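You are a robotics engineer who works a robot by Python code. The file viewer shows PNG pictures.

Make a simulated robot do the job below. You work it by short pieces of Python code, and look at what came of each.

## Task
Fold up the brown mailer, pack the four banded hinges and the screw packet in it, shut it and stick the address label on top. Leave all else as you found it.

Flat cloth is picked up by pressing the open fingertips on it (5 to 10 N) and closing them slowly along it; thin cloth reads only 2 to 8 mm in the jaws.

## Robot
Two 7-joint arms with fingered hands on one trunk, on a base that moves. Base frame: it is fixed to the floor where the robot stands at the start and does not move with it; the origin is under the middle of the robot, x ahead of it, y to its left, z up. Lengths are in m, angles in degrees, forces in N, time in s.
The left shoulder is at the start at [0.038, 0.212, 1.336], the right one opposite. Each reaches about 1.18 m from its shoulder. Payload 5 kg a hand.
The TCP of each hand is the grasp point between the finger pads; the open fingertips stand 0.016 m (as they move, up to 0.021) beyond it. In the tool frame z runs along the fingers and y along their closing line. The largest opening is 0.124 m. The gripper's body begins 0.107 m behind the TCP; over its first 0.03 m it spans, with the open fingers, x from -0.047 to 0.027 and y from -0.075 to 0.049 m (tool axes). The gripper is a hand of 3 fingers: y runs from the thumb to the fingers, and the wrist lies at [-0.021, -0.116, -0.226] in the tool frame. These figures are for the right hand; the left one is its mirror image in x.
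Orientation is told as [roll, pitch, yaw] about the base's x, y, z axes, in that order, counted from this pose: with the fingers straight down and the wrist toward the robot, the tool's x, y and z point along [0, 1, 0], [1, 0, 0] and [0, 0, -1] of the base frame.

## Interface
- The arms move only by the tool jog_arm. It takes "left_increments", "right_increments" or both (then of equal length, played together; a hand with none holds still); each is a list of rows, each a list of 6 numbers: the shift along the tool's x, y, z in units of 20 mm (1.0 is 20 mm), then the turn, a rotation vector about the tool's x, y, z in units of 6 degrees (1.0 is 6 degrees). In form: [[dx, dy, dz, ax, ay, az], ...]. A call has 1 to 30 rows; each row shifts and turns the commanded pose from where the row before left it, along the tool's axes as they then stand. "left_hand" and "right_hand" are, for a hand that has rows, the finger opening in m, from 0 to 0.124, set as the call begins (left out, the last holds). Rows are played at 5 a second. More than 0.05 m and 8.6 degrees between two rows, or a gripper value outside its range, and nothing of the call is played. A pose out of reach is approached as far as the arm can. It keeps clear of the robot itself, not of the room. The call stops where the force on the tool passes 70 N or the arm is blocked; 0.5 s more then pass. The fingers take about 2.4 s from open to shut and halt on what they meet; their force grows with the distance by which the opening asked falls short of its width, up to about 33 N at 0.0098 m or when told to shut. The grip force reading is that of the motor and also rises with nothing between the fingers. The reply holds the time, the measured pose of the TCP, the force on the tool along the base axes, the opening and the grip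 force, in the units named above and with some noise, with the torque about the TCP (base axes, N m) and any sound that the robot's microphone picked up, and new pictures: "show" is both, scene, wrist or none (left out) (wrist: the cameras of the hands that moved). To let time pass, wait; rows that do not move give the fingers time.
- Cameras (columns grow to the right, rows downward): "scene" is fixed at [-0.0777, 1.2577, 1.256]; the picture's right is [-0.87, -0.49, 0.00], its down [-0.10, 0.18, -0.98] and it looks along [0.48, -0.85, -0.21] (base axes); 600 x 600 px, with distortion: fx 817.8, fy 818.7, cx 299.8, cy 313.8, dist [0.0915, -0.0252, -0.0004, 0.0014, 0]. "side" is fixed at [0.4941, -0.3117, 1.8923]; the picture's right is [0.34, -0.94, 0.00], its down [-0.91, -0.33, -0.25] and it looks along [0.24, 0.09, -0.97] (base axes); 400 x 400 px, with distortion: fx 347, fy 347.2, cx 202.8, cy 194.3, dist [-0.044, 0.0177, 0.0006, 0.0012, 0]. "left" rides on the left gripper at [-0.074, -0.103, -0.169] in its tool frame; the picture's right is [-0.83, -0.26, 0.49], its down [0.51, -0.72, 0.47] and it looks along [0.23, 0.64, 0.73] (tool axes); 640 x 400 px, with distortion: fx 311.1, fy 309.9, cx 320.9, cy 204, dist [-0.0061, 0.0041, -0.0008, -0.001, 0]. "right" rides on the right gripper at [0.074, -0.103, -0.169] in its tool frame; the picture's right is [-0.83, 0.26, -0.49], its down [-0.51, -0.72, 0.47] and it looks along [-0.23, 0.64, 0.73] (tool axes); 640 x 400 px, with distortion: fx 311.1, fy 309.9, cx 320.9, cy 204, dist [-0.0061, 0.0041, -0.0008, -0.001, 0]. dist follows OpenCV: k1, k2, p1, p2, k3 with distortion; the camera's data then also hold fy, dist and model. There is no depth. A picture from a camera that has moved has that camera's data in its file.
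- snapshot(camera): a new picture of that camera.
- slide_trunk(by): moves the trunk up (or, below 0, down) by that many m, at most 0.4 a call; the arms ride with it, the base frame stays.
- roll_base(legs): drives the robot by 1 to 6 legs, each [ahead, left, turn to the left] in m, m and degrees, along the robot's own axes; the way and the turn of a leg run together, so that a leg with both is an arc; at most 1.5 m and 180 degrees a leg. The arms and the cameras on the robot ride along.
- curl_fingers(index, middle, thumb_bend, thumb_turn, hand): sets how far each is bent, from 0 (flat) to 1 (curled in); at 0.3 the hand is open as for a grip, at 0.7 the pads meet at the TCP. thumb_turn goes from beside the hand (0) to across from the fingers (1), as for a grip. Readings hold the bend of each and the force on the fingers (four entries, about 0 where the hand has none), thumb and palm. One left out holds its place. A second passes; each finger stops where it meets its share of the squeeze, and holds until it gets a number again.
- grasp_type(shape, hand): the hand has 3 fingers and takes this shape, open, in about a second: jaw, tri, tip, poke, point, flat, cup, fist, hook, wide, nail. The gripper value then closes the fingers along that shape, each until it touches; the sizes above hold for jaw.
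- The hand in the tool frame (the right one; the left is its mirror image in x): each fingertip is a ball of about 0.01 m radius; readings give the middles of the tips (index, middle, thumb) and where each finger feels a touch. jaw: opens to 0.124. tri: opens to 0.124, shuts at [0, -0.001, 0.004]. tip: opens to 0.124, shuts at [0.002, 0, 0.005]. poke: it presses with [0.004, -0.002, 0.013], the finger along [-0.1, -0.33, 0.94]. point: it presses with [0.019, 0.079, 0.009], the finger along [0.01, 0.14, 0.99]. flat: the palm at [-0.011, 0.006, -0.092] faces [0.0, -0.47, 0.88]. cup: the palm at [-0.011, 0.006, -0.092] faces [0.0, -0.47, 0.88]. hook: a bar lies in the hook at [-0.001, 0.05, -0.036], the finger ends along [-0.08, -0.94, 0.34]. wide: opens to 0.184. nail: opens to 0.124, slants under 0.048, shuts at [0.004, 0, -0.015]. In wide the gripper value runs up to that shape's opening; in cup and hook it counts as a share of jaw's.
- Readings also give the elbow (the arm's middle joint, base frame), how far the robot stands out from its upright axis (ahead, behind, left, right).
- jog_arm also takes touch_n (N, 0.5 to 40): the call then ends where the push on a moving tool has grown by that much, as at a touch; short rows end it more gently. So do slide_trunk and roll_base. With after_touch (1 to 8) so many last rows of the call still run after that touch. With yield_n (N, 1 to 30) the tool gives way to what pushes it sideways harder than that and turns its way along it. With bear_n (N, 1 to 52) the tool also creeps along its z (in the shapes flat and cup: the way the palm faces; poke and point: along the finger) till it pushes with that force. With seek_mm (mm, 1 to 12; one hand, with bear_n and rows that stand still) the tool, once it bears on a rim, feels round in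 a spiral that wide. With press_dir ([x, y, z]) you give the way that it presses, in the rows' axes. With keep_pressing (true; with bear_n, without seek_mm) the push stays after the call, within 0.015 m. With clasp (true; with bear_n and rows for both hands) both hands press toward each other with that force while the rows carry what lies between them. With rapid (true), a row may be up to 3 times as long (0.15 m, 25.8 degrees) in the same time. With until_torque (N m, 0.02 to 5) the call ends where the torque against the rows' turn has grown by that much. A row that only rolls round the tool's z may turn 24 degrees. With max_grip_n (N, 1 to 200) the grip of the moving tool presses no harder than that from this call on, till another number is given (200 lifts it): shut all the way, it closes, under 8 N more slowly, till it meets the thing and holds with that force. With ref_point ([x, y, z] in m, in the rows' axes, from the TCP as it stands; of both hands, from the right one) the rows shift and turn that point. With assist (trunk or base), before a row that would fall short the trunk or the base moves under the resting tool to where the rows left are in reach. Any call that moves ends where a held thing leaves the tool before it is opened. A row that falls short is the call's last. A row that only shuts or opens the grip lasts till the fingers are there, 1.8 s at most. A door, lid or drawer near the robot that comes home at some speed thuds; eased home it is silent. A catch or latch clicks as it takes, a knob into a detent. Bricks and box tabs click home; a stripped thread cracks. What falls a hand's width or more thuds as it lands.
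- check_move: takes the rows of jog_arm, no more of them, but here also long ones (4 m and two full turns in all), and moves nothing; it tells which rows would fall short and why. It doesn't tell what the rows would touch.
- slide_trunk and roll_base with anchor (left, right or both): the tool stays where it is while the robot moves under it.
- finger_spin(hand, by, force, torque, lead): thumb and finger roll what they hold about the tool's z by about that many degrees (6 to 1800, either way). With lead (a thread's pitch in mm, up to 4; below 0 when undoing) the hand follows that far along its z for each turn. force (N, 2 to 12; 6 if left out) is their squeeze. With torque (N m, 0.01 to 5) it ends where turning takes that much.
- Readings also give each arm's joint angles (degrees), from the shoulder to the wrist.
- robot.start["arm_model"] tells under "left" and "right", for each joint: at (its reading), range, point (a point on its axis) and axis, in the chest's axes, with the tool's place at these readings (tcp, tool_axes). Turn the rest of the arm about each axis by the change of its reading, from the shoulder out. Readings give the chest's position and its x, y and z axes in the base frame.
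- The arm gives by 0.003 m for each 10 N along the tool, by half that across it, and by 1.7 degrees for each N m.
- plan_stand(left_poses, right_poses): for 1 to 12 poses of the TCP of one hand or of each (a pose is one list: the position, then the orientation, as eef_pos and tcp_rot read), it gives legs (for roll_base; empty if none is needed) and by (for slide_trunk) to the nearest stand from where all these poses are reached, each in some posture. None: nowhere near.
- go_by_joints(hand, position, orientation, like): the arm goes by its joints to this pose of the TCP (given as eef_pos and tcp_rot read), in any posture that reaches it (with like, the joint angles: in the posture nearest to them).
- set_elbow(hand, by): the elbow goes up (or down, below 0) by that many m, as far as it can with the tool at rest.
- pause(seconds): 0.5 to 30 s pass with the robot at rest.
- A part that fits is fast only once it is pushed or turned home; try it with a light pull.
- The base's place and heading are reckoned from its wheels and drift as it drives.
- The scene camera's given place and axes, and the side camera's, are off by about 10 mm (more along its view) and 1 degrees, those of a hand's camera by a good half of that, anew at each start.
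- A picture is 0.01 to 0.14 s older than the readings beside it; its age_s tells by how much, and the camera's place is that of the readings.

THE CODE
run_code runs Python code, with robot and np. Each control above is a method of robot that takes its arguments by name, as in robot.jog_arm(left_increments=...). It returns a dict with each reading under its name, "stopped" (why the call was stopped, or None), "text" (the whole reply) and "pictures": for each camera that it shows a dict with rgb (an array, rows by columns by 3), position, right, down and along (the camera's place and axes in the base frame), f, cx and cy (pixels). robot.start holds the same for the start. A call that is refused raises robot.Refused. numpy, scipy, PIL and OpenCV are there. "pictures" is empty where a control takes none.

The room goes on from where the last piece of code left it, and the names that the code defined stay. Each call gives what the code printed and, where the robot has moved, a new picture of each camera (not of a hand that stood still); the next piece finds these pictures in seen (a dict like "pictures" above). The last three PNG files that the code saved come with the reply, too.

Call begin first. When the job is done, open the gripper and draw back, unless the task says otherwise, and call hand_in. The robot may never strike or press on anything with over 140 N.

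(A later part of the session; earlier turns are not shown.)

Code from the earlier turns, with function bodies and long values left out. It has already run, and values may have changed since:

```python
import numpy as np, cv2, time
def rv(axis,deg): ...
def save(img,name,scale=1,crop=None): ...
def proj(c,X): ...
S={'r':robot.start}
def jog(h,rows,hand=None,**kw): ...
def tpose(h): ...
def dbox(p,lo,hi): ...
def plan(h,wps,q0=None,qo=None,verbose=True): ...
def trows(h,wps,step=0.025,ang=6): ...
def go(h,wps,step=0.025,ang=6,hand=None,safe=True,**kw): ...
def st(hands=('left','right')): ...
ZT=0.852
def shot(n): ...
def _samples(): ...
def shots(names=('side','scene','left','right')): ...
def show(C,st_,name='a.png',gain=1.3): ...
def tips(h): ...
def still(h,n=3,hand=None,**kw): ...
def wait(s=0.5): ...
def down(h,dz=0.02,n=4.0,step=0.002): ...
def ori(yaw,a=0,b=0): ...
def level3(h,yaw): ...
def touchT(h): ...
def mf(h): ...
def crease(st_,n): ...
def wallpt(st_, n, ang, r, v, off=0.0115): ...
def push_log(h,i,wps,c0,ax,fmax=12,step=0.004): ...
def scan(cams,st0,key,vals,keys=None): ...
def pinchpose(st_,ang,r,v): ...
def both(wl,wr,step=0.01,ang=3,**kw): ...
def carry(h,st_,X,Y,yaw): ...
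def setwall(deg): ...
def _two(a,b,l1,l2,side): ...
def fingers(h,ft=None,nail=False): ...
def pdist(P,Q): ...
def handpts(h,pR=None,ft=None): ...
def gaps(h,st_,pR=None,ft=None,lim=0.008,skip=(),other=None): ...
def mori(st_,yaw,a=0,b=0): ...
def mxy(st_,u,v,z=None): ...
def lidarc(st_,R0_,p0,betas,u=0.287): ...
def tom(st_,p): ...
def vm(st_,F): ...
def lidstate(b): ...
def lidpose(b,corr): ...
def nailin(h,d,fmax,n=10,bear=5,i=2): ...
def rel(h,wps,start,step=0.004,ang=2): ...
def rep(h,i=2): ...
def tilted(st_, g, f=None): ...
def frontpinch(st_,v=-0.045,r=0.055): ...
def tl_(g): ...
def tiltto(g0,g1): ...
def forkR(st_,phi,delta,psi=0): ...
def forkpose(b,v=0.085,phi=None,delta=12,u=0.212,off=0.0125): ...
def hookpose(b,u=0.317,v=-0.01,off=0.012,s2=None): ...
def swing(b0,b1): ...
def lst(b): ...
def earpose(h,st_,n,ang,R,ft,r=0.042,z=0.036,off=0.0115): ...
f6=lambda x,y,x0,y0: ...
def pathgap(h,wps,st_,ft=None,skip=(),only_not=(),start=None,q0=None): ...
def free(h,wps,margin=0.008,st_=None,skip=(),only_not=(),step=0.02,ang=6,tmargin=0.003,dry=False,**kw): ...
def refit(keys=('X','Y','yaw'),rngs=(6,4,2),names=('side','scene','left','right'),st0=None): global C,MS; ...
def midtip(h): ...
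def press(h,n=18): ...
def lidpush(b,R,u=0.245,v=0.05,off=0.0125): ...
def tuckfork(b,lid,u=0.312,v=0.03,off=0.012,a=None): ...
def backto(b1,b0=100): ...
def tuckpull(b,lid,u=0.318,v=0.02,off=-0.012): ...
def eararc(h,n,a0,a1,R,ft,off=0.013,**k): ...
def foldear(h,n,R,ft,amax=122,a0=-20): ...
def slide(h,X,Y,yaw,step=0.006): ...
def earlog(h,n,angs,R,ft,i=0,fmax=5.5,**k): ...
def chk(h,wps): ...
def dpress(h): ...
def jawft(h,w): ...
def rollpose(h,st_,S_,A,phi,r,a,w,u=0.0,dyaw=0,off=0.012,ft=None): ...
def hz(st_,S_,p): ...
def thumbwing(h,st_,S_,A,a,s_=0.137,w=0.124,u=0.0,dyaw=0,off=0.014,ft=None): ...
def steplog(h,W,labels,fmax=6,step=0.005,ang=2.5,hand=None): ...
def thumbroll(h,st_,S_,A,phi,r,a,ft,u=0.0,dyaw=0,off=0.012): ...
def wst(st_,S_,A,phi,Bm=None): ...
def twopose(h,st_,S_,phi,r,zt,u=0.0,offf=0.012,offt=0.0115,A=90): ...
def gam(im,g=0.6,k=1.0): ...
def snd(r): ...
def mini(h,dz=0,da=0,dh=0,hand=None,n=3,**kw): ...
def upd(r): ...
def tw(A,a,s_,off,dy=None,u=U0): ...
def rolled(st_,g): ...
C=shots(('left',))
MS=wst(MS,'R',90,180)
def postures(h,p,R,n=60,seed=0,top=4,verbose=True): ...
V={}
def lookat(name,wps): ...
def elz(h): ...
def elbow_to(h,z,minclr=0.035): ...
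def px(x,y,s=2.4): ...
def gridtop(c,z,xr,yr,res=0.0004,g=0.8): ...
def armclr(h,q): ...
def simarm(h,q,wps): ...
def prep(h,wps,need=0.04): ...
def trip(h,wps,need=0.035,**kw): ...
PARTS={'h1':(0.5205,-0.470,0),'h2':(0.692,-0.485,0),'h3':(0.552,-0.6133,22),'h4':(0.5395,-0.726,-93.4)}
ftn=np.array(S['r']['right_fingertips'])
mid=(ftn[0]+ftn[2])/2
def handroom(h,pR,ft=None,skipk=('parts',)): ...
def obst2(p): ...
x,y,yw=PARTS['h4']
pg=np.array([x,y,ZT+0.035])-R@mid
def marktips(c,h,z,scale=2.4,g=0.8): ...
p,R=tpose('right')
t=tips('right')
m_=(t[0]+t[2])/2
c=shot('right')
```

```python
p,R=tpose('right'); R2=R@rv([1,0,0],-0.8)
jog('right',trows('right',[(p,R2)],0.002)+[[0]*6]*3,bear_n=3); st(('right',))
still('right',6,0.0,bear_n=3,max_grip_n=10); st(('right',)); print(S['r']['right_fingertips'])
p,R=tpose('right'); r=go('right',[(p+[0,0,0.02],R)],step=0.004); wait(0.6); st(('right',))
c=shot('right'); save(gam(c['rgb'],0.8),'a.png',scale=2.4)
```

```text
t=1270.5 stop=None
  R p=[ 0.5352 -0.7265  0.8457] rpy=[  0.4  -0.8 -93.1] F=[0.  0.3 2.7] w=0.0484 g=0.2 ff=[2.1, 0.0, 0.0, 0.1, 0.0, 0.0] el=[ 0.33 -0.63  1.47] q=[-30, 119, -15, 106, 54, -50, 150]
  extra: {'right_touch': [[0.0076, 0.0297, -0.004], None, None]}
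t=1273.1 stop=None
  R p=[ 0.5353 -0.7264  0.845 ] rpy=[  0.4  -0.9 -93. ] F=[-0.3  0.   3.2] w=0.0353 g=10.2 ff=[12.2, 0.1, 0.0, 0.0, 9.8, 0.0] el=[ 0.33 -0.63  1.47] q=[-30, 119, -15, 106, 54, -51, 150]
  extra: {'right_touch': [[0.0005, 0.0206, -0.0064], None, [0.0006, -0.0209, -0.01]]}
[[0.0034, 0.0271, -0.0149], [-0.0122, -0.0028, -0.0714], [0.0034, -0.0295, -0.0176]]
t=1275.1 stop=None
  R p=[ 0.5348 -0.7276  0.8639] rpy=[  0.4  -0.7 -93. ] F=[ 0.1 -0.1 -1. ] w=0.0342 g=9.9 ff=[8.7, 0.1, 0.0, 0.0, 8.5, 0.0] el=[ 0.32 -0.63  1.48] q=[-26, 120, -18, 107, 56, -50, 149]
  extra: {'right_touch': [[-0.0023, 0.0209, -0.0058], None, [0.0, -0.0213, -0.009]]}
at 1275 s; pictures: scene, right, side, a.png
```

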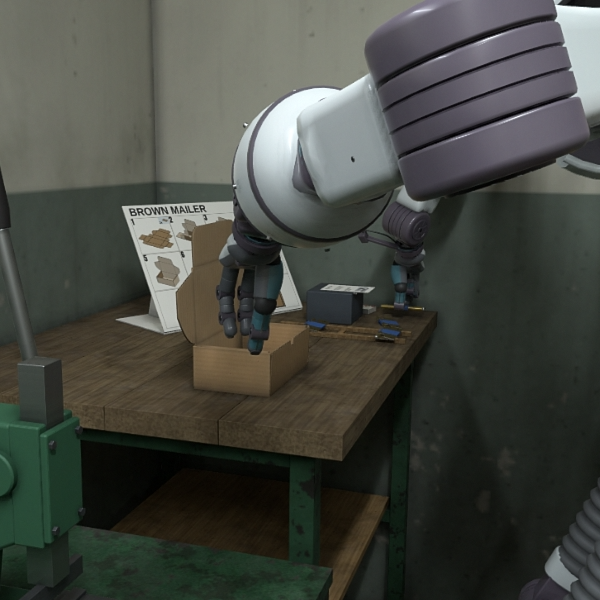

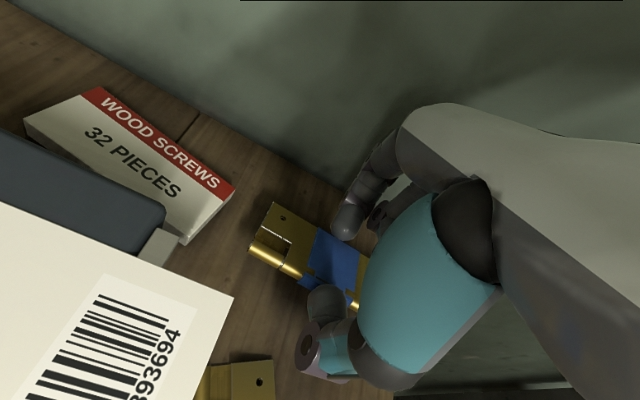

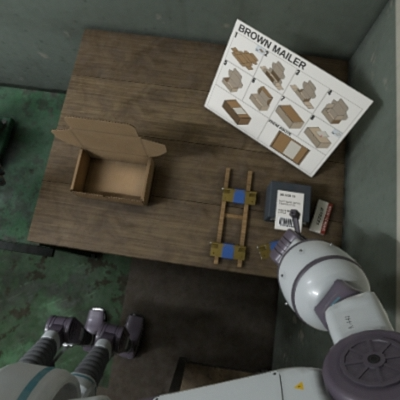

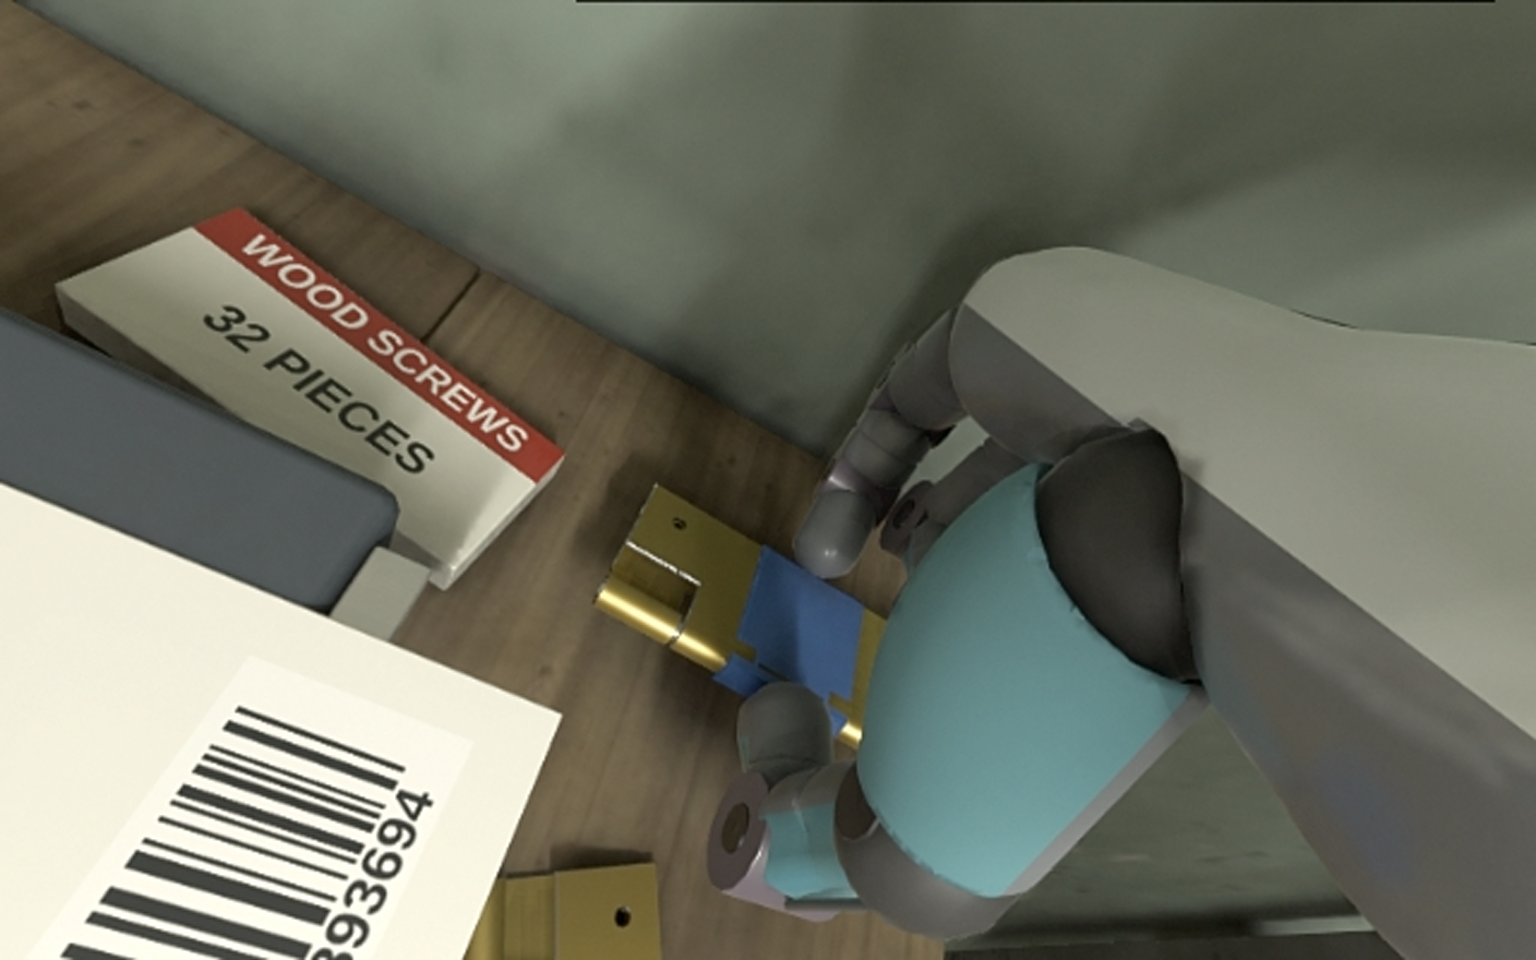

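```python
ftg=np.array(S['r']['right_fingertips']); HC=np.array([0.002,0,-0.008])  # hinge centre in the tool frame
def placepose(v,z,u=0.004,yaw=90,hc=None):
    R=mori(MS,yaw); return (mxy(MS,u,v,z)-R@(HC if hc is None else hc),R)
for v in (0.0,0.012,0.02): print(v,gaps('right',MS,placepose(v,0.007),ftn,lim=0.015,skip=('idxtip','thbtip','idx2','thb2')))
p,R=tpose('right')
path=[(np.array([0.525,-0.70,0.90]),ori(-90)),(np.array([0.52,-0.52,0.905]),ori(-70)),(np.array([0.55,-0.38,0.91]),ori(0)),(np.array([0.62,-0.33,0.93]),ori(60)),(np.array([0.67,-0.29,0.96]),ori(85)),placepose(0.01,0.11)]
q=None
for w in path: q=plan('right',[w],q0=q)['q']
```

```text
0.0 {'floor': ('idx1', 12), 'lid': ('wrist', -5), 'tuck': ('wrist', -7), 'dustR': ('wrist', -3)}
0.012 {'floor': ('idx1', 12), 'lid': ('wrist', -7), 'tuck': ('wrist', -11), 'fearL': ('idx1', 10), 'bearL': ('idx1', 14), 'innerL': ('idx1', 8), 'dustR': ('wrist', -5)}
0.02 {'floor': ('idx1', 12), 'lid': ('wrist', -8), 'tuck': ('wrist', -12), 'fearL': ('idx1', 3), 'bearL': ('idx1', 6), 'sideL': ('idx1', 9), 'stripL': ('idx0', 15), 'innerL': ('idx1', 0), 'dustR': ('wrist', -5)}
plan right: err 0.0000 room 0.052 ('palm', 'wall') other 0.470 ('upper', 'upper') jmarg 23(j7) q=[-19, 123, -23, 114, 55, -50, 149] elbow=[ 0.31 -0.62  1.52]
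plan right: err 0.0000 room 0.074 ('palm', 'disp') other 0.468 ('upper', 'upper') jmarg 11(j4) q=[-25, 125, -12, 133, 39, -63, 157] elbow=[ 0.35 -0.6   1.52]
plan right: err 0.0000 room 0.083 ('upper', 'rack') other 0.464 ('upper', 'upper') jmarg 6(j4) q=[-26, 129, -14, 137, -8, -41, 135] elbow=[ 0.37 -0.58  1.53]
plan right: err 0.0002 room 0.079 ('upper', 'rack') other 0.464 ('palm', 'palm') jmarg 9(j4) q=[-30, 118, 7, 119, -41, 13, 117] elbow=[ 0.33 -0.63  1.47]
plan right: err 0.0001 room 0.080 ('upper', 'rack') other 0.422 ('palm', 'palm') jmarg 22(j1) q=[-44, 121, 30, 109, -38, 36, 100] elbow=[ 0.38 -0.61  1.44]
plan right: err 0.0000 room 0.095 ('upper', 'rack') other 0.236 ('palm', 'palm') jmarg 4(j2) q=[-51, 143, 38, 109, -34, 23, 109] elbow=[ 0.52 -0.48  1.46]
at 1275 s; pictures: none, as the robot has not moved
```

```python
def placepose(v,z,u=0.004,yaw=83,b=-3,hc=None):
    R=mori(MS,yaw,0,b); return (mxy(MS,u,v,z)-R@(HC if hc is None else hc),R)
print(gaps('right',MS,placepose(0.01,0.007),ftn,lim=0.02,skip=('idxtip','thbtip','idx2','thb2')))
still('right',2,max_grip_n=13)
trip('right',path[:2],tmargin=-0.01,step=0.015,ang=5); elbow_to('right',1.44); st(('right',))
trip('right',path[2:4],tmargin=-0.01,step=0.015,ang=5); elbow_to('right',1.32); st(('right',))
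trip('right',[(np.array([0.67,-0.29,0.965]),ori(80,0,-3)),placepose(0.01,0.11)],tmargin=-0.01,step=0.015,ang=5); wait(); st(('right',))
refit(('X','Y','yaw'),(6,4,2)); show(C,MS)
```

```text
{'floor': ('idx1', 12), 'lid': ('wrist', 17), 'tuck': ('wrist', 15), 'fearL': ('idx1', 14), 'bearL': ('idx1', 15), 'sideL': ('idx1', 19), 'innerL': ('idx1', 10), 'dustR': ('wrist', 19)}
t=1281.1 stop=None
  R p=[ 0.5206 -0.5195  0.9069] rpy=[  0.3  -0.1 -70.1] F=[-0.3  0.3 -0.5] w=0.0344 g=13.5 ff=[11.6, 0.0, 0.0, 0.1, 11.3, 0.0] el=[ 0.27 -0.65  1.46] q=[-26, 111, -6, 131, 38, -72, 145]
  extra: {'right_touch': [[-0.0023, 0.0213, -0.0058], None, [0.0003, -0.0219, -0.0086]]}
t=1291.0 stop=None
  R p=[ 0.6197 -0.3298  0.9269] rpy=[ 0.2 -0.2 60. ] F=[ 0.4 -0.4 -1.4] w=0.0344 g=12.9 ff=[11.1, 0.0, 0.0, 0.0, 10.8, 0.1] el=[ 0.26 -0.67  1.35] q=[-64, 101, 50, 117, -78, 31, 143]
  extra: {'right_touch': [[-0.0025, 0.0216, -0.0056], None, [0.0011, -0.0216, -0.0092]], 'right hand out of reach, approached as far as the arm can': 'row 1'}
prep dz 0.06 clr 0.064 marg 14 err 0.0001
prep dz -0.03 clr 0.077 marg 8 err 0.0000
t=1299.6 stop=None
  R p=[ 0.6934 -0.0884  0.9542] rpy=[-3.1  0.2 82.8] F=[ 0.1  0.4 -0.7] w=0.0342 g=12.9 ff=[10.9, 0.0, 0.0, 0.0, 10.6, 0.0] el=[ 0.5  -0.51  1.45] q=[-53, 138, 41, 113, -59, 19, 136]
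  extra: {'right_touch': [[-0.0023, 0.02, -0.0076], None, [0.0012, -0.0223, -0.0088]]}
fit {'X': 0.6883, 'Y': -0.097, 'yaw': -0.5} n [235, 323, 335, 181] med 0.48
at 1300 s; pictures: scene, right, side, a.png
```

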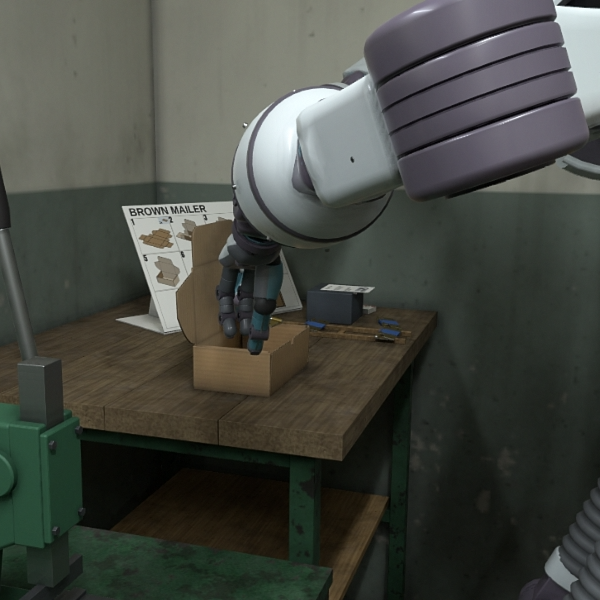

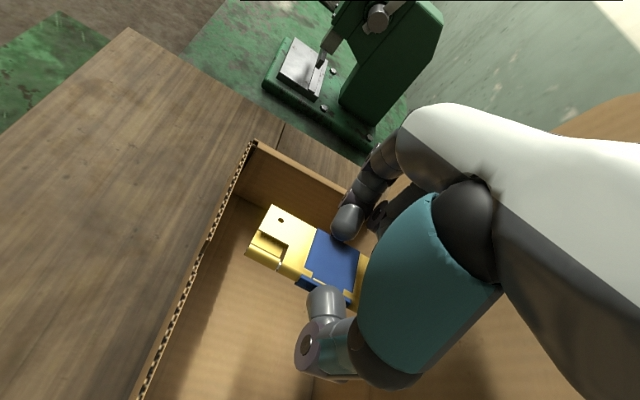

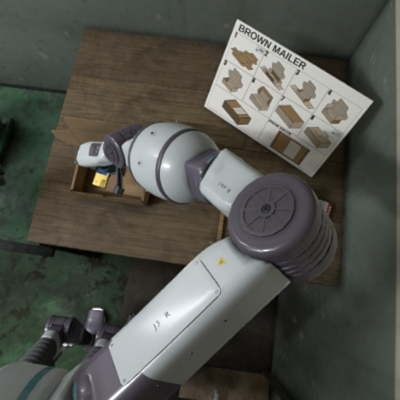

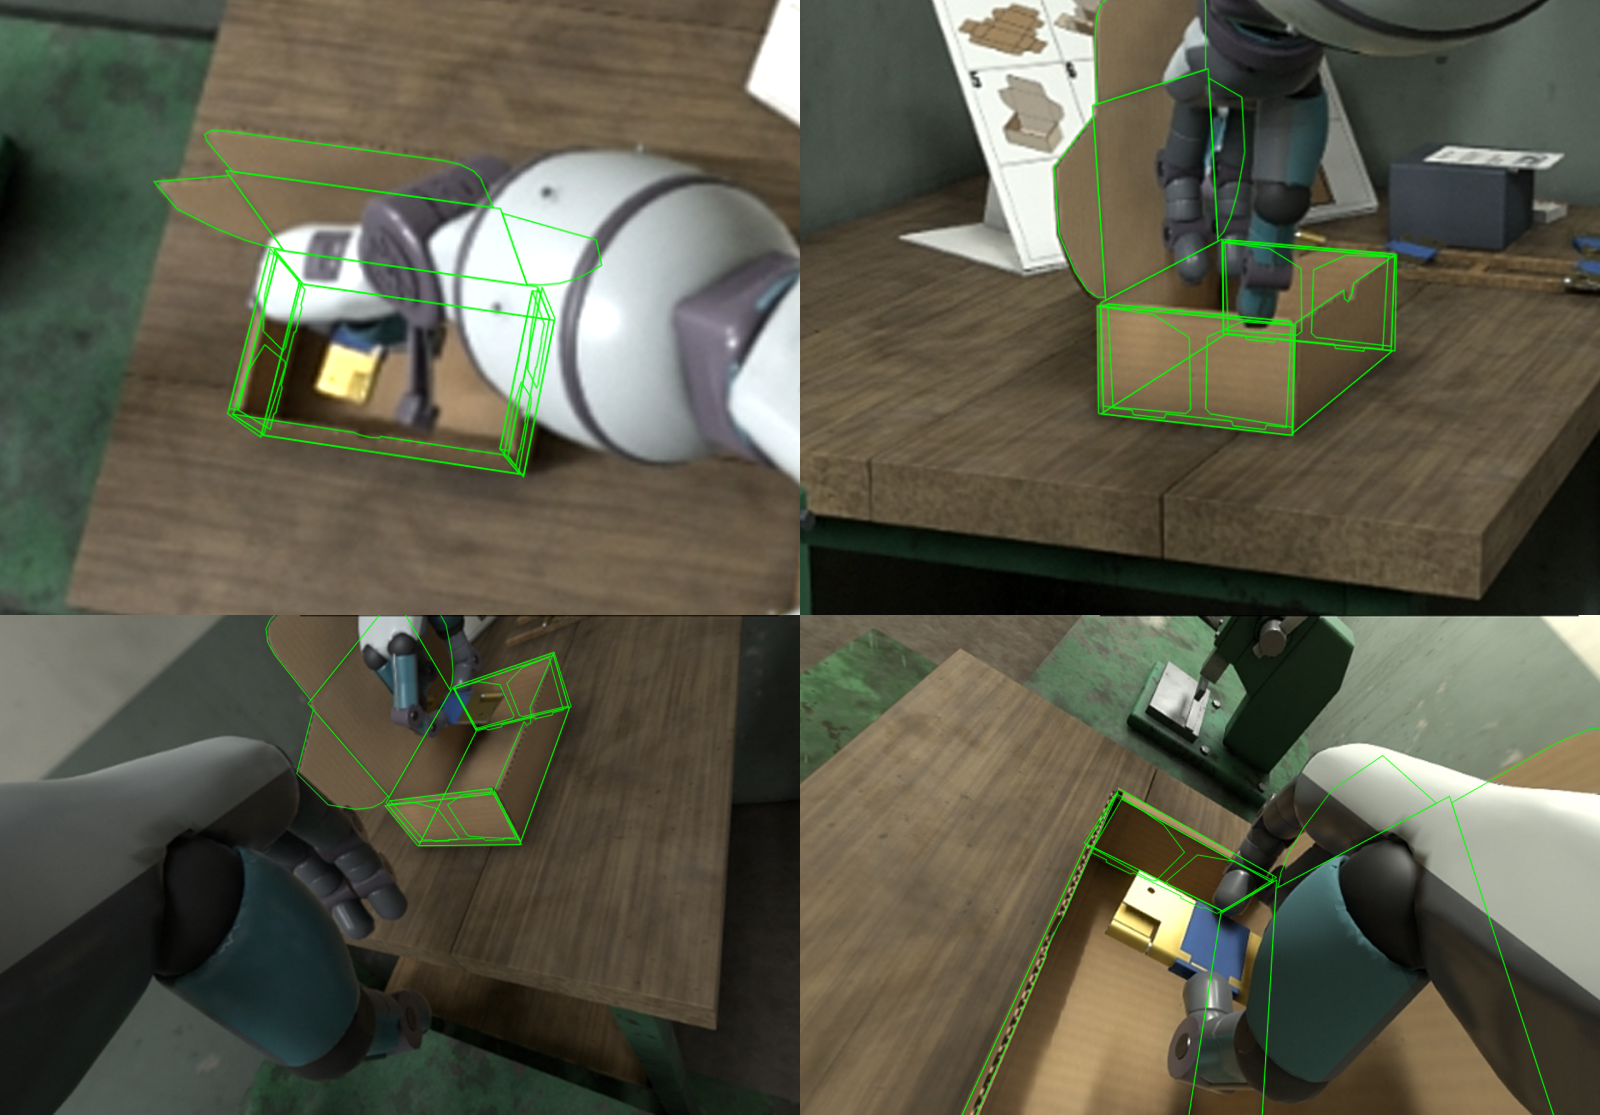

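```python
w=[placepose(0.01,0.022,u=0.002)]; prep('right',w); free('right',w,dry=True); free('right',w,margin=0.006,step=0.01)
down('right',0.022,2.5,step=0.0015); st(('right',))
still('right',4,0.047); st(('right',))
C=shots(); save(np.hstack([gam(C['right']['rgb'],0.8),gam(C['left']['rgb'],0.8)]),'a.png',scale=1.25)
```

```text
prep dz 0.00 clr 0.120 marg 4 err 0.0000
gaps card (0.0142, 'idx1', 'innerL', 0) hand (0.1889, 'idx1', 'idx1', 0) room (0.0171, 'idxtip', 'table', 0)
plan right: err 0.0000 room 0.088 ('palm', 'table') other 0.241 ('palm', 'palm') jmarg 4(j1) q=[-62, 141, 41, 108, -61, 13, 133] elbow=[ 0.53 -0.49  1.39]
touched tips z [0.8623 0.9201 0.8639] F [-0.0354  0.1202  0.47  ] [12.6, 0.0, 0.0, 0.1, 11.7, 0.0]
t=1305.3 stop=None
  R p=[ 0.6924 -0.0882  0.8482] rpy=[-3.  -0.3 82.7] F=[-0.   0.1  0.5] w=0.0343 g=12.8 ff=[12.6, 0.0, 0.0, 0.1, 11.7, 0.0] el=[ 0.53 -0.49  1.38] q=[-63, 141, 41, 108, -60, 13, 132]
  extra: {'right_touch': [[-0.0028, 0.0215, -0.0071], None, [0.0003, -0.0207, -0.0087]]}
t=1307.0 stop=None
  R p=[ 0.6925 -0.0883  0.8484] rpy=[-3.  -0.3 82.7] F=[ 0.1 -0.   0.4] w=0.0486 g=0.0 ff=[0.4, 0.0, 0.0, 0.1, 0.0, 0.1] el=[ 0.53 -0.49  1.38] q=[-63, 141, 41, 108, -60, 13, 131]
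  extra: {'right_touch': [[0.0088, 0.0306, -0.0042], None, None]}
at 1307 s; pictures: scene, right, side, a.png
```

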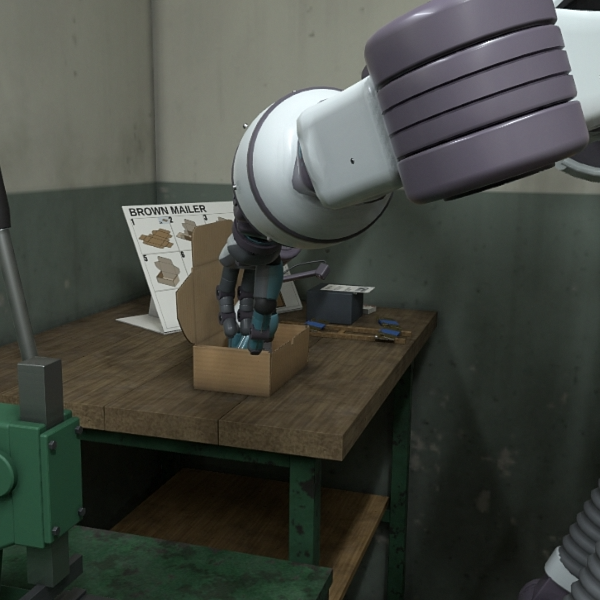

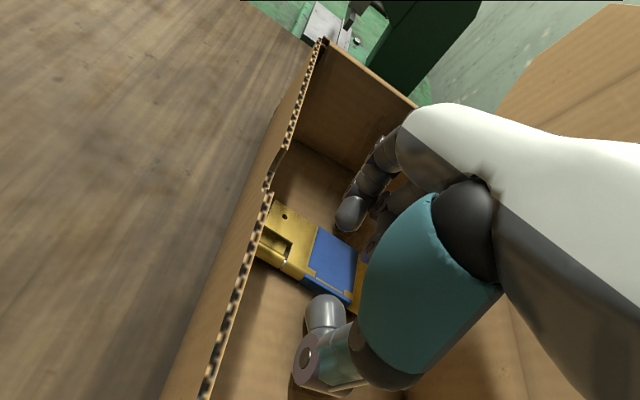

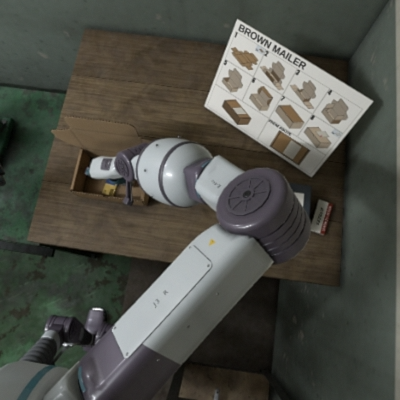

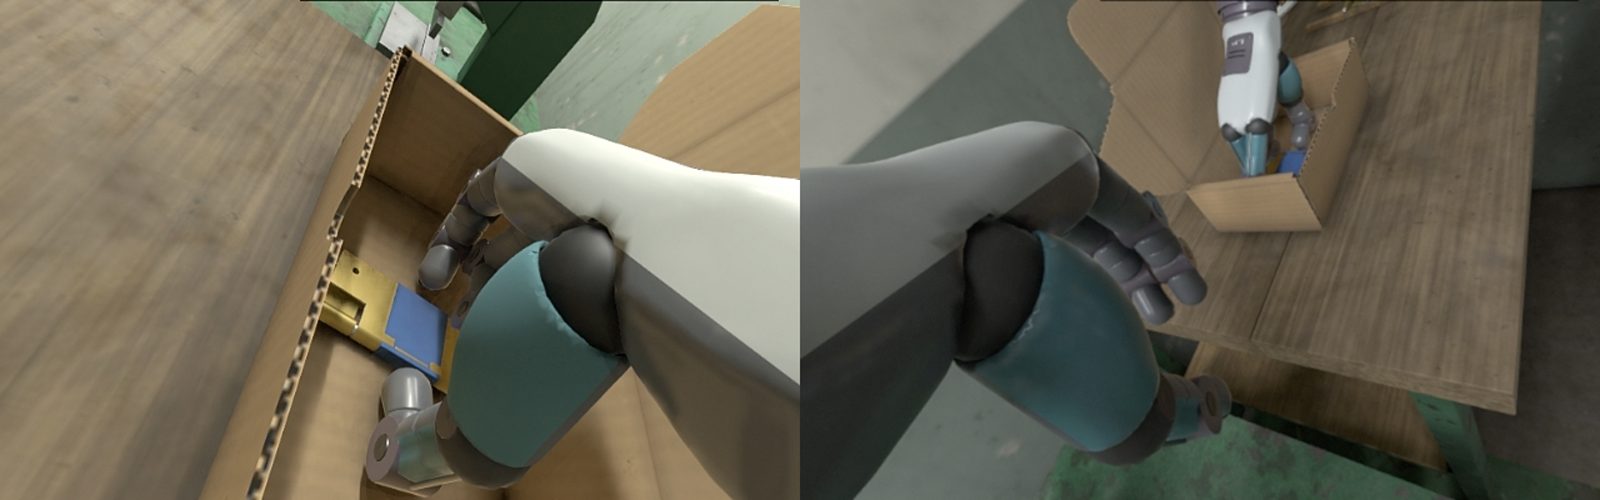

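```python
p,R=tpose('right'); go('right',[(p+[0,0,0.02],R)],step=0.005); free('right',[(p+[0,0,0.11],R)],margin=0.005,step=0.015)
trip('right',[(np.array([0.66,-0.30,0.97]),ori(70,0,-3)),(np.array([0.58,-0.42,0.95]),ori(20))],tmargin=-0.01); st(('right',))
upd(robot.grasp_type(shape='jaw',hand='right')); still('right',7,0.06,max_grip_n=200); ftj=np.array(S['r']['right_fingertips']); print(ftj)
refit(('X','Y','yaw'),(6,4,2))
R=level3('right',0); mj=midtip('right')
pg=np.array([0.5205,-0.4755,0.895])-R@mj
trip('right',[(pg+[0,0,0.03],R)],tmargin=-0.01); prep('right',[(pg-[0,0,0.035],R)]); go('right',[(pg,R)],step=0.01); wait(); st(('right',)); print(tips('right'))
c=shot('right'); save(marktips(c,'right',0.864),'a.png'); save(gridtop(c,0.864,(0.44,0.60),(-0.56,-0.40),0.00018),'b.png')
save(gridtop(C['side'],0.86,(0.60,0.78),(-0.22,0.02),0.0003),'c.png')
```

```text
prep dz 0.03 clr 0.076 marg 13 err 0.0002
t=1316.1 stop=None
  R p=[ 0.5795 -0.4222  0.949 ] rpy=[ 0.   0.2 19.9] F=[-0.4  0.4  0. ] w=0.0481 g=0.0 ff=[0.0, 0.0, 0.1, 0.1, 0.0, 0.0] el=[ 0.32 -0.58  1.58] q=[-14, 130, -23, 129, -37, -17, 145]
[[ 0.0083  0.04    0.0049]
 [-0.015   0.0387  0.0036]
 [ 0.0002 -0.0407  0.0032]]
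fit {'X': 0.6898, 'Y': -0.0991, 'yaw': -0.3} n [476, 332, 356, 185] med 0.42
t=1322.8 stop=None
  R p=[ 0.5226 -0.4742  0.8981] rpy=[-0.1 -0.9  0. ] F=[ 0.3  0.1 -0.1] w=0.0602 g=0.1 ff=[0.0, 0.0, 0.0, 0.0, 0.0, 0.1] el=[ 0.31 -0.61  1.54] q=[-15, 125, -32, 132, -27, -33, 143]
[[ 0.5627 -0.466   0.8938]
 [ 0.5613 -0.4893  0.8951]
 [ 0.4819 -0.4741  0.8943]]
at 1323 s; pictures: scene, right, side, a.png, b.png, c.png
```

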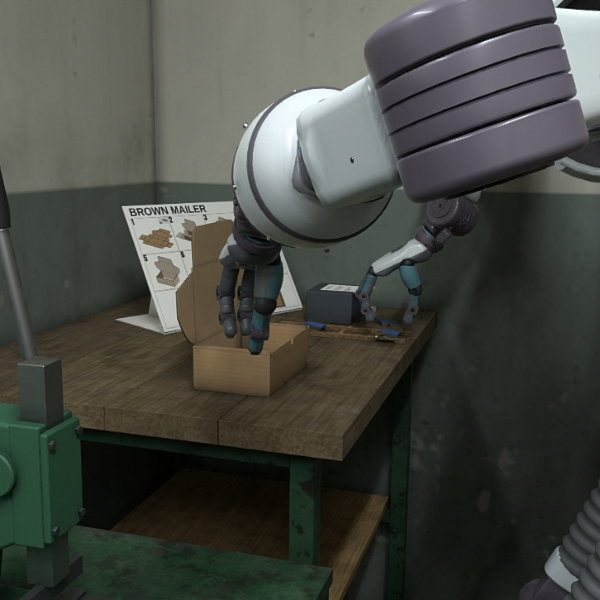

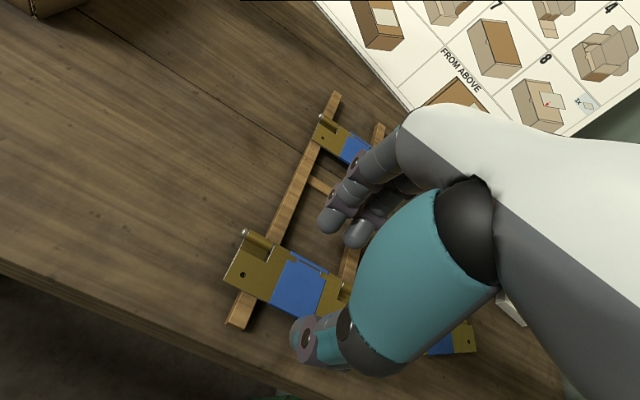

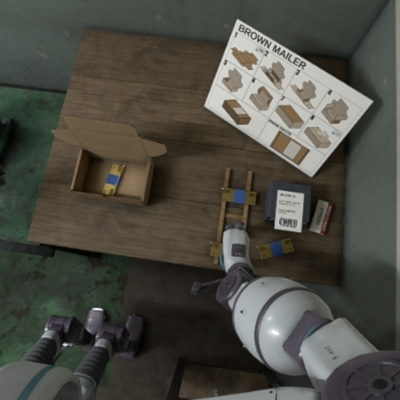

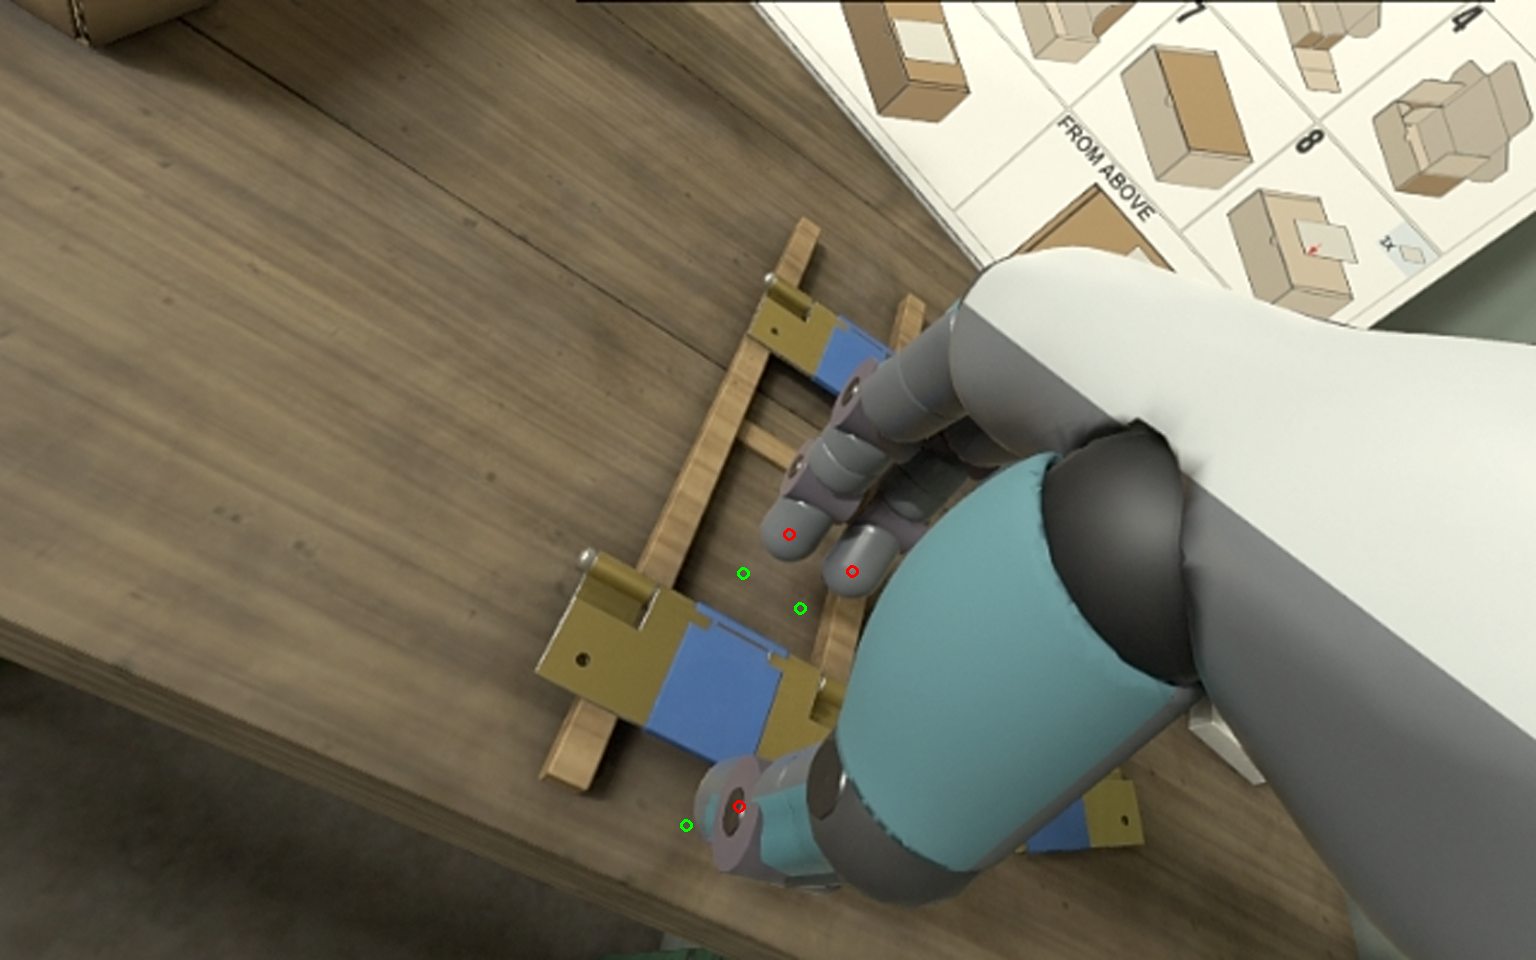

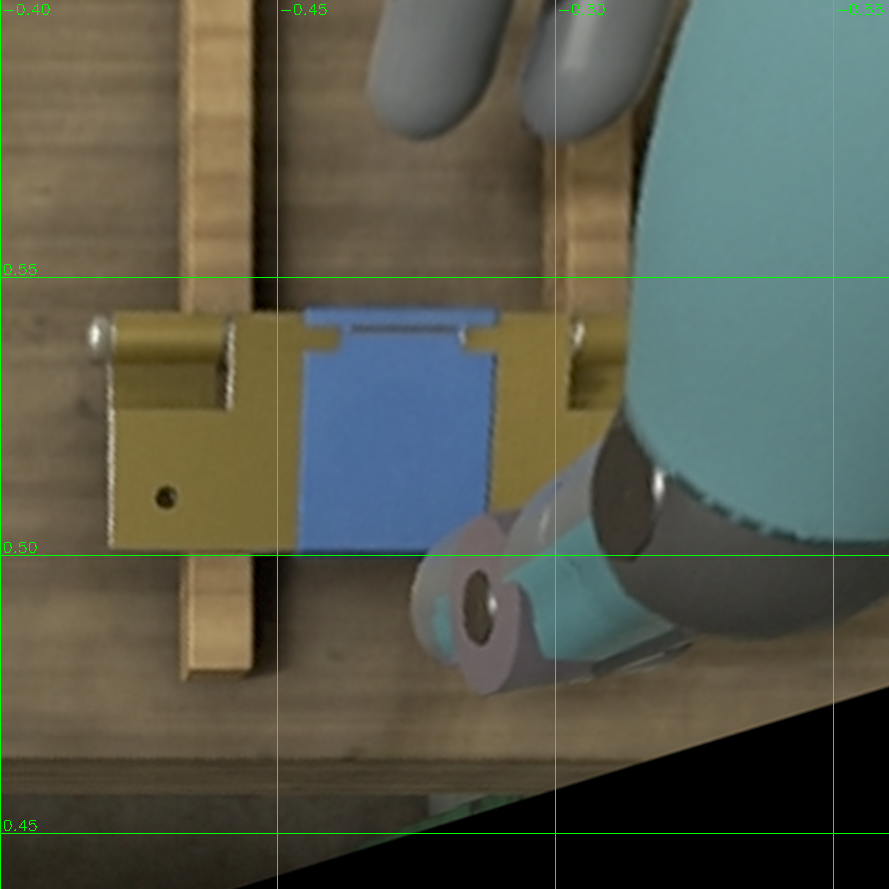

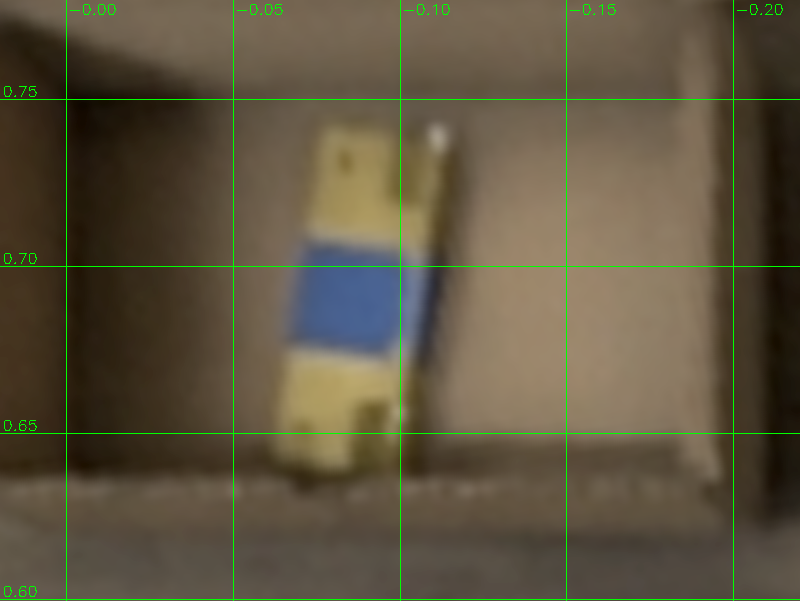

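```python
p,R=tpose('right'); go('right',[(p+[0,0.002,-0.022],R)],step=0.005)
down('right',0.02,3,step=0.0015); print(touchT('right'))
p,R=tpose('right'); go('right',[(p+[0,0,0.0025],R)],step=0.002)
still('right',6,0.0,max_grip_n=16); st(('right',)); print(touchT('right'))
p,R=tpose('right'); r=go('right',[(p+[0,0,0.025],R)],step=0.004); wait(0.6); st(('right',))
c=shot('right'); save(gam(c['rgb'],0.8),'a.png',scale=2.4)
```

```text
touched tips z [0.8629 0.8642 0.8634] F [ 0.3503 -0.178  -0.07  ] [0.0, 0.0, 0.0, 0.0, 0.2, 0.0]
[None, None, None]
t=1329.6 stop=None
  R p=[ 0.5216 -0.4723  0.8689] rpy=[-0.1 -0.9  0. ] F=[0.1 0.1 0.4] w=0.0374 g=15.9 ff=[8.9, 4.4, 0.0, 0.1, 13.2, 0.0] el=[ 0.31 -0.62  1.51] q=[-20, 122, -28, 130, -26, -34, 141]
  extra: {'right_touch': [[0.0078, 0.0203, 0.0057], [-0.0155, 0.0201, 0.0037], [0.0, -0.0222, 0.0048]]}
[[0.542, -0.4645, 0.8635], [0.5417, -0.4878, 0.8655], [0.4995, -0.4723, 0.8638]]
t=1332.1 stop=None
  R p=[ 0.5234 -0.4702  0.8941] rpy=[-0.1 -0.9  0. ] F=[-0.3 -0.2 -0.7] w=0.0373 g=15.6 ff=[8.7, 4.4, 0.1, 0.0, 12.5, 0.0] el=[ 0.31 -0.61  1.53] q=[-16, 125, -31, 132, -26, -33, 143]
  extra: {'right_touch': [[0.0078, 0.0202, 0.0051], [-0.0163, 0.0197, 0.0047], [0.0001, -0.0212, 0.0061]]}
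at 1332 s; pictures: scene, right, side, a.png
```

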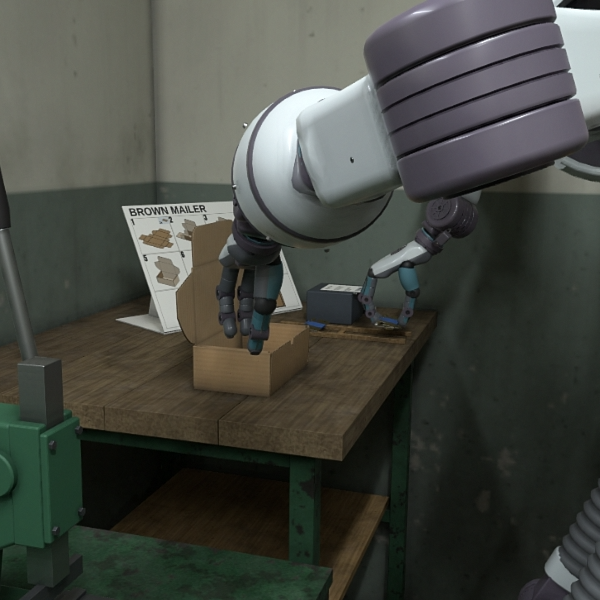

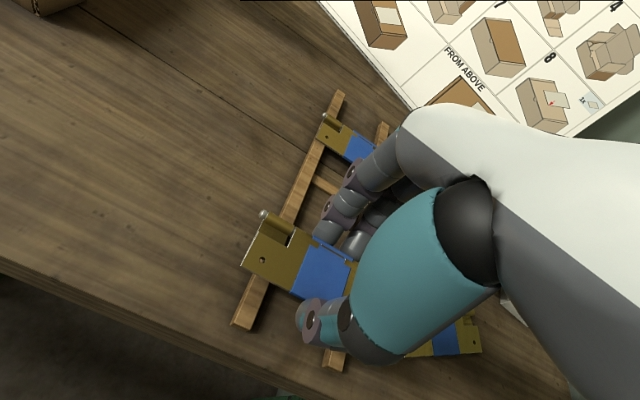

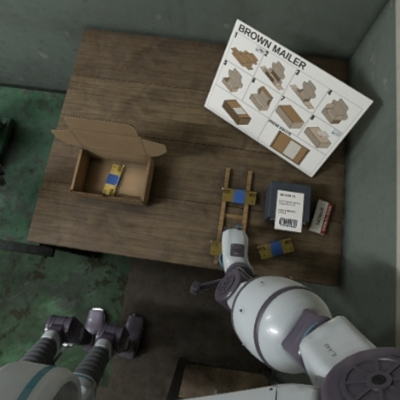

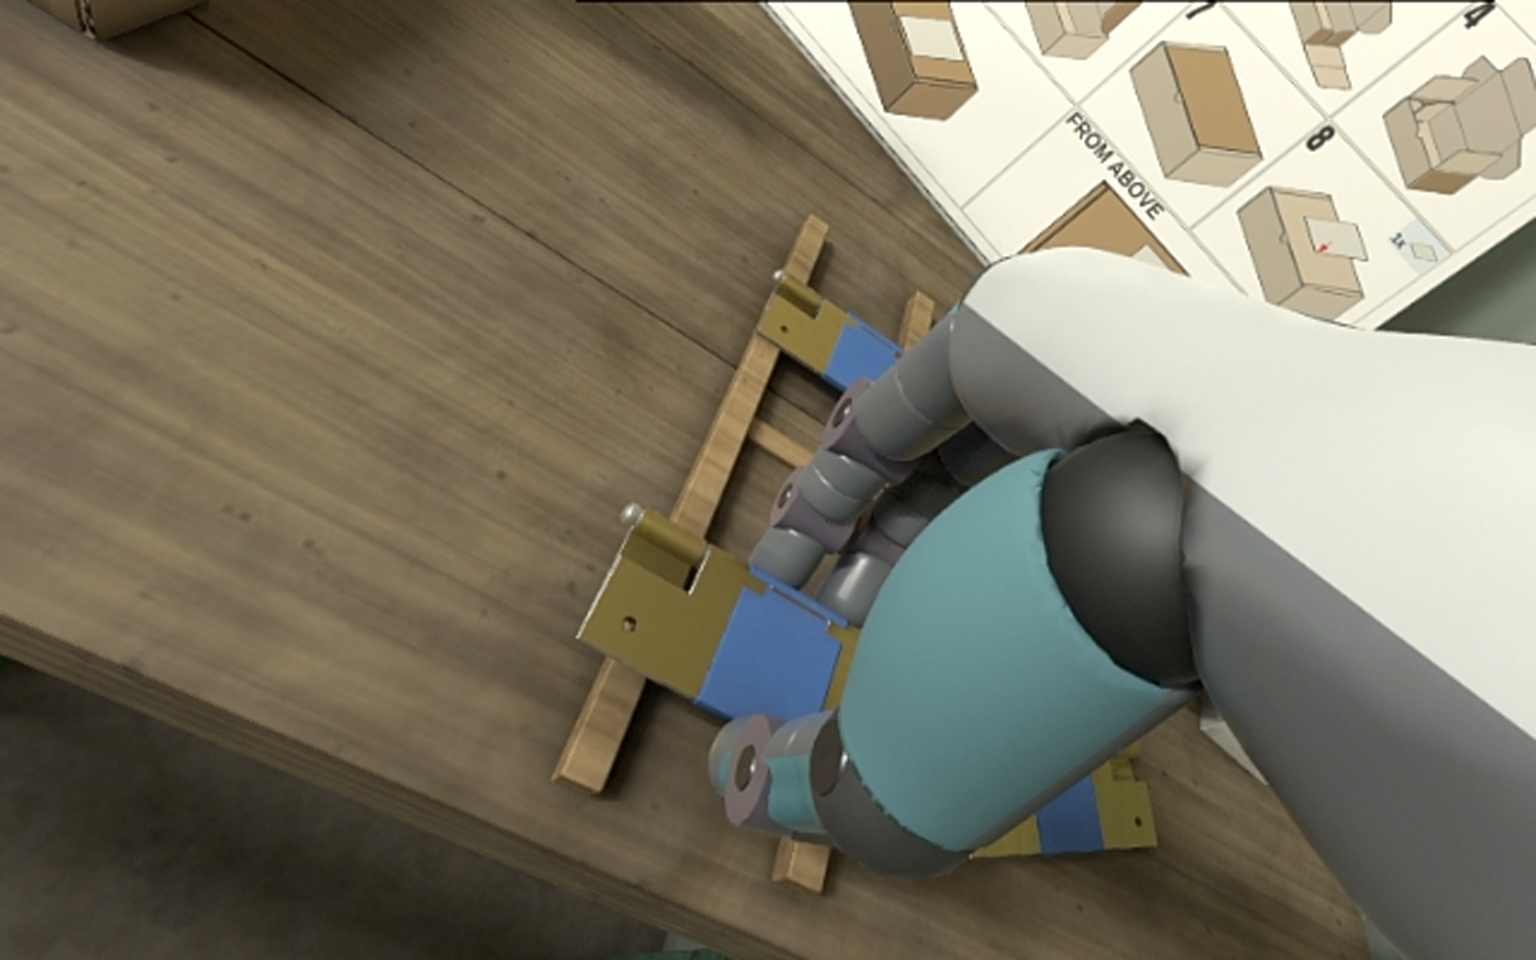

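```python
HC=np.array([0.001,-0.001,0.004])
print(gaps('right',MS,placepose(0.012,0.016,u=0.002),jawft('right',0.052),lim=0.02,skip=('idxtip','thbtip','midtip','idx2','thb2','mid2')))
trip('right',[(np.array([0.57,-0.38,0.93]),ori(20)),(np.array([0.66,-0.30,0.97]),ori(72,0,-3)),placepose(0.012,0.11,u=0.002)],tmargin=-0.01,step=0.015,ang=5); st(('right',))
w=[placepose(0.012,0.03,u=0.002)]; prep('right',w); free('right',w,margin=0.006,step=0.01)
c=shot('right'); save(gam(c['rgb'],0.8),'b.png',scale=2)
down('right',0.022,2.5,step=0.0015); st(('right',))
c=shot('right'); save(gam(c['rgb'],0.8),'a.png',scale=2)
```

```text
{'tuck': ('wrist', 17), 'stripL': ('mid1', 20), 'innerL': ('mid1', 15)}
prep dz -0.06 clr 0.075 marg 10 err 0.0000
t=1341.4 stop=None
  R p=[ 0.6891 -0.0857  0.9646] rpy=[-3.1  0.2 82.9] F=[-0.4  0.3 -0.7] w=0.0361 g=15.9 ff=[9.0, 4.1, 0.0, 0.1, 11.9, 0.0] el=[ 0.5  -0.51  1.45] q=[-51, 138, 42, 115, -62, 20, 139]
  extra: {'right_touch': [[0.009, 0.0192, 0.0054], [-0.0155, 0.0188, 0.005], [0.0001, -0.0228, 0.0063]]}
prep dz 0.00 clr 0.121 marg 7 err 0.0000
touched tips z [0.8643 0.8663 0.8682] F [0.0639 0.201  0.89  ] [9.5, 3.7, 0.0, 0.1, 12.2, 0.0]
t=1346.8 stop=None
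  R p=[ 0.6921 -0.0864  0.8706] rpy=[-3.1  0.2 82.9] F=[0.1 0.2 0.9] w=0.0361 g=15.8 ff=[9.5, 3.7, 0.0, 0.1, 12.2, 0.0] el=[ 0.53 -0.49  1.39] q=[-62, 140, 42, 109, -64, 14, 136]
  extra: {'right_touch': [[0.0091, 0.019, 0.0049], [-0.0149, 0.0189, 0.0052], [-0.0001, -0.0224, 0.0056]]}
at 1347 s; pictures: scene, right, side, b.png, a.png
```

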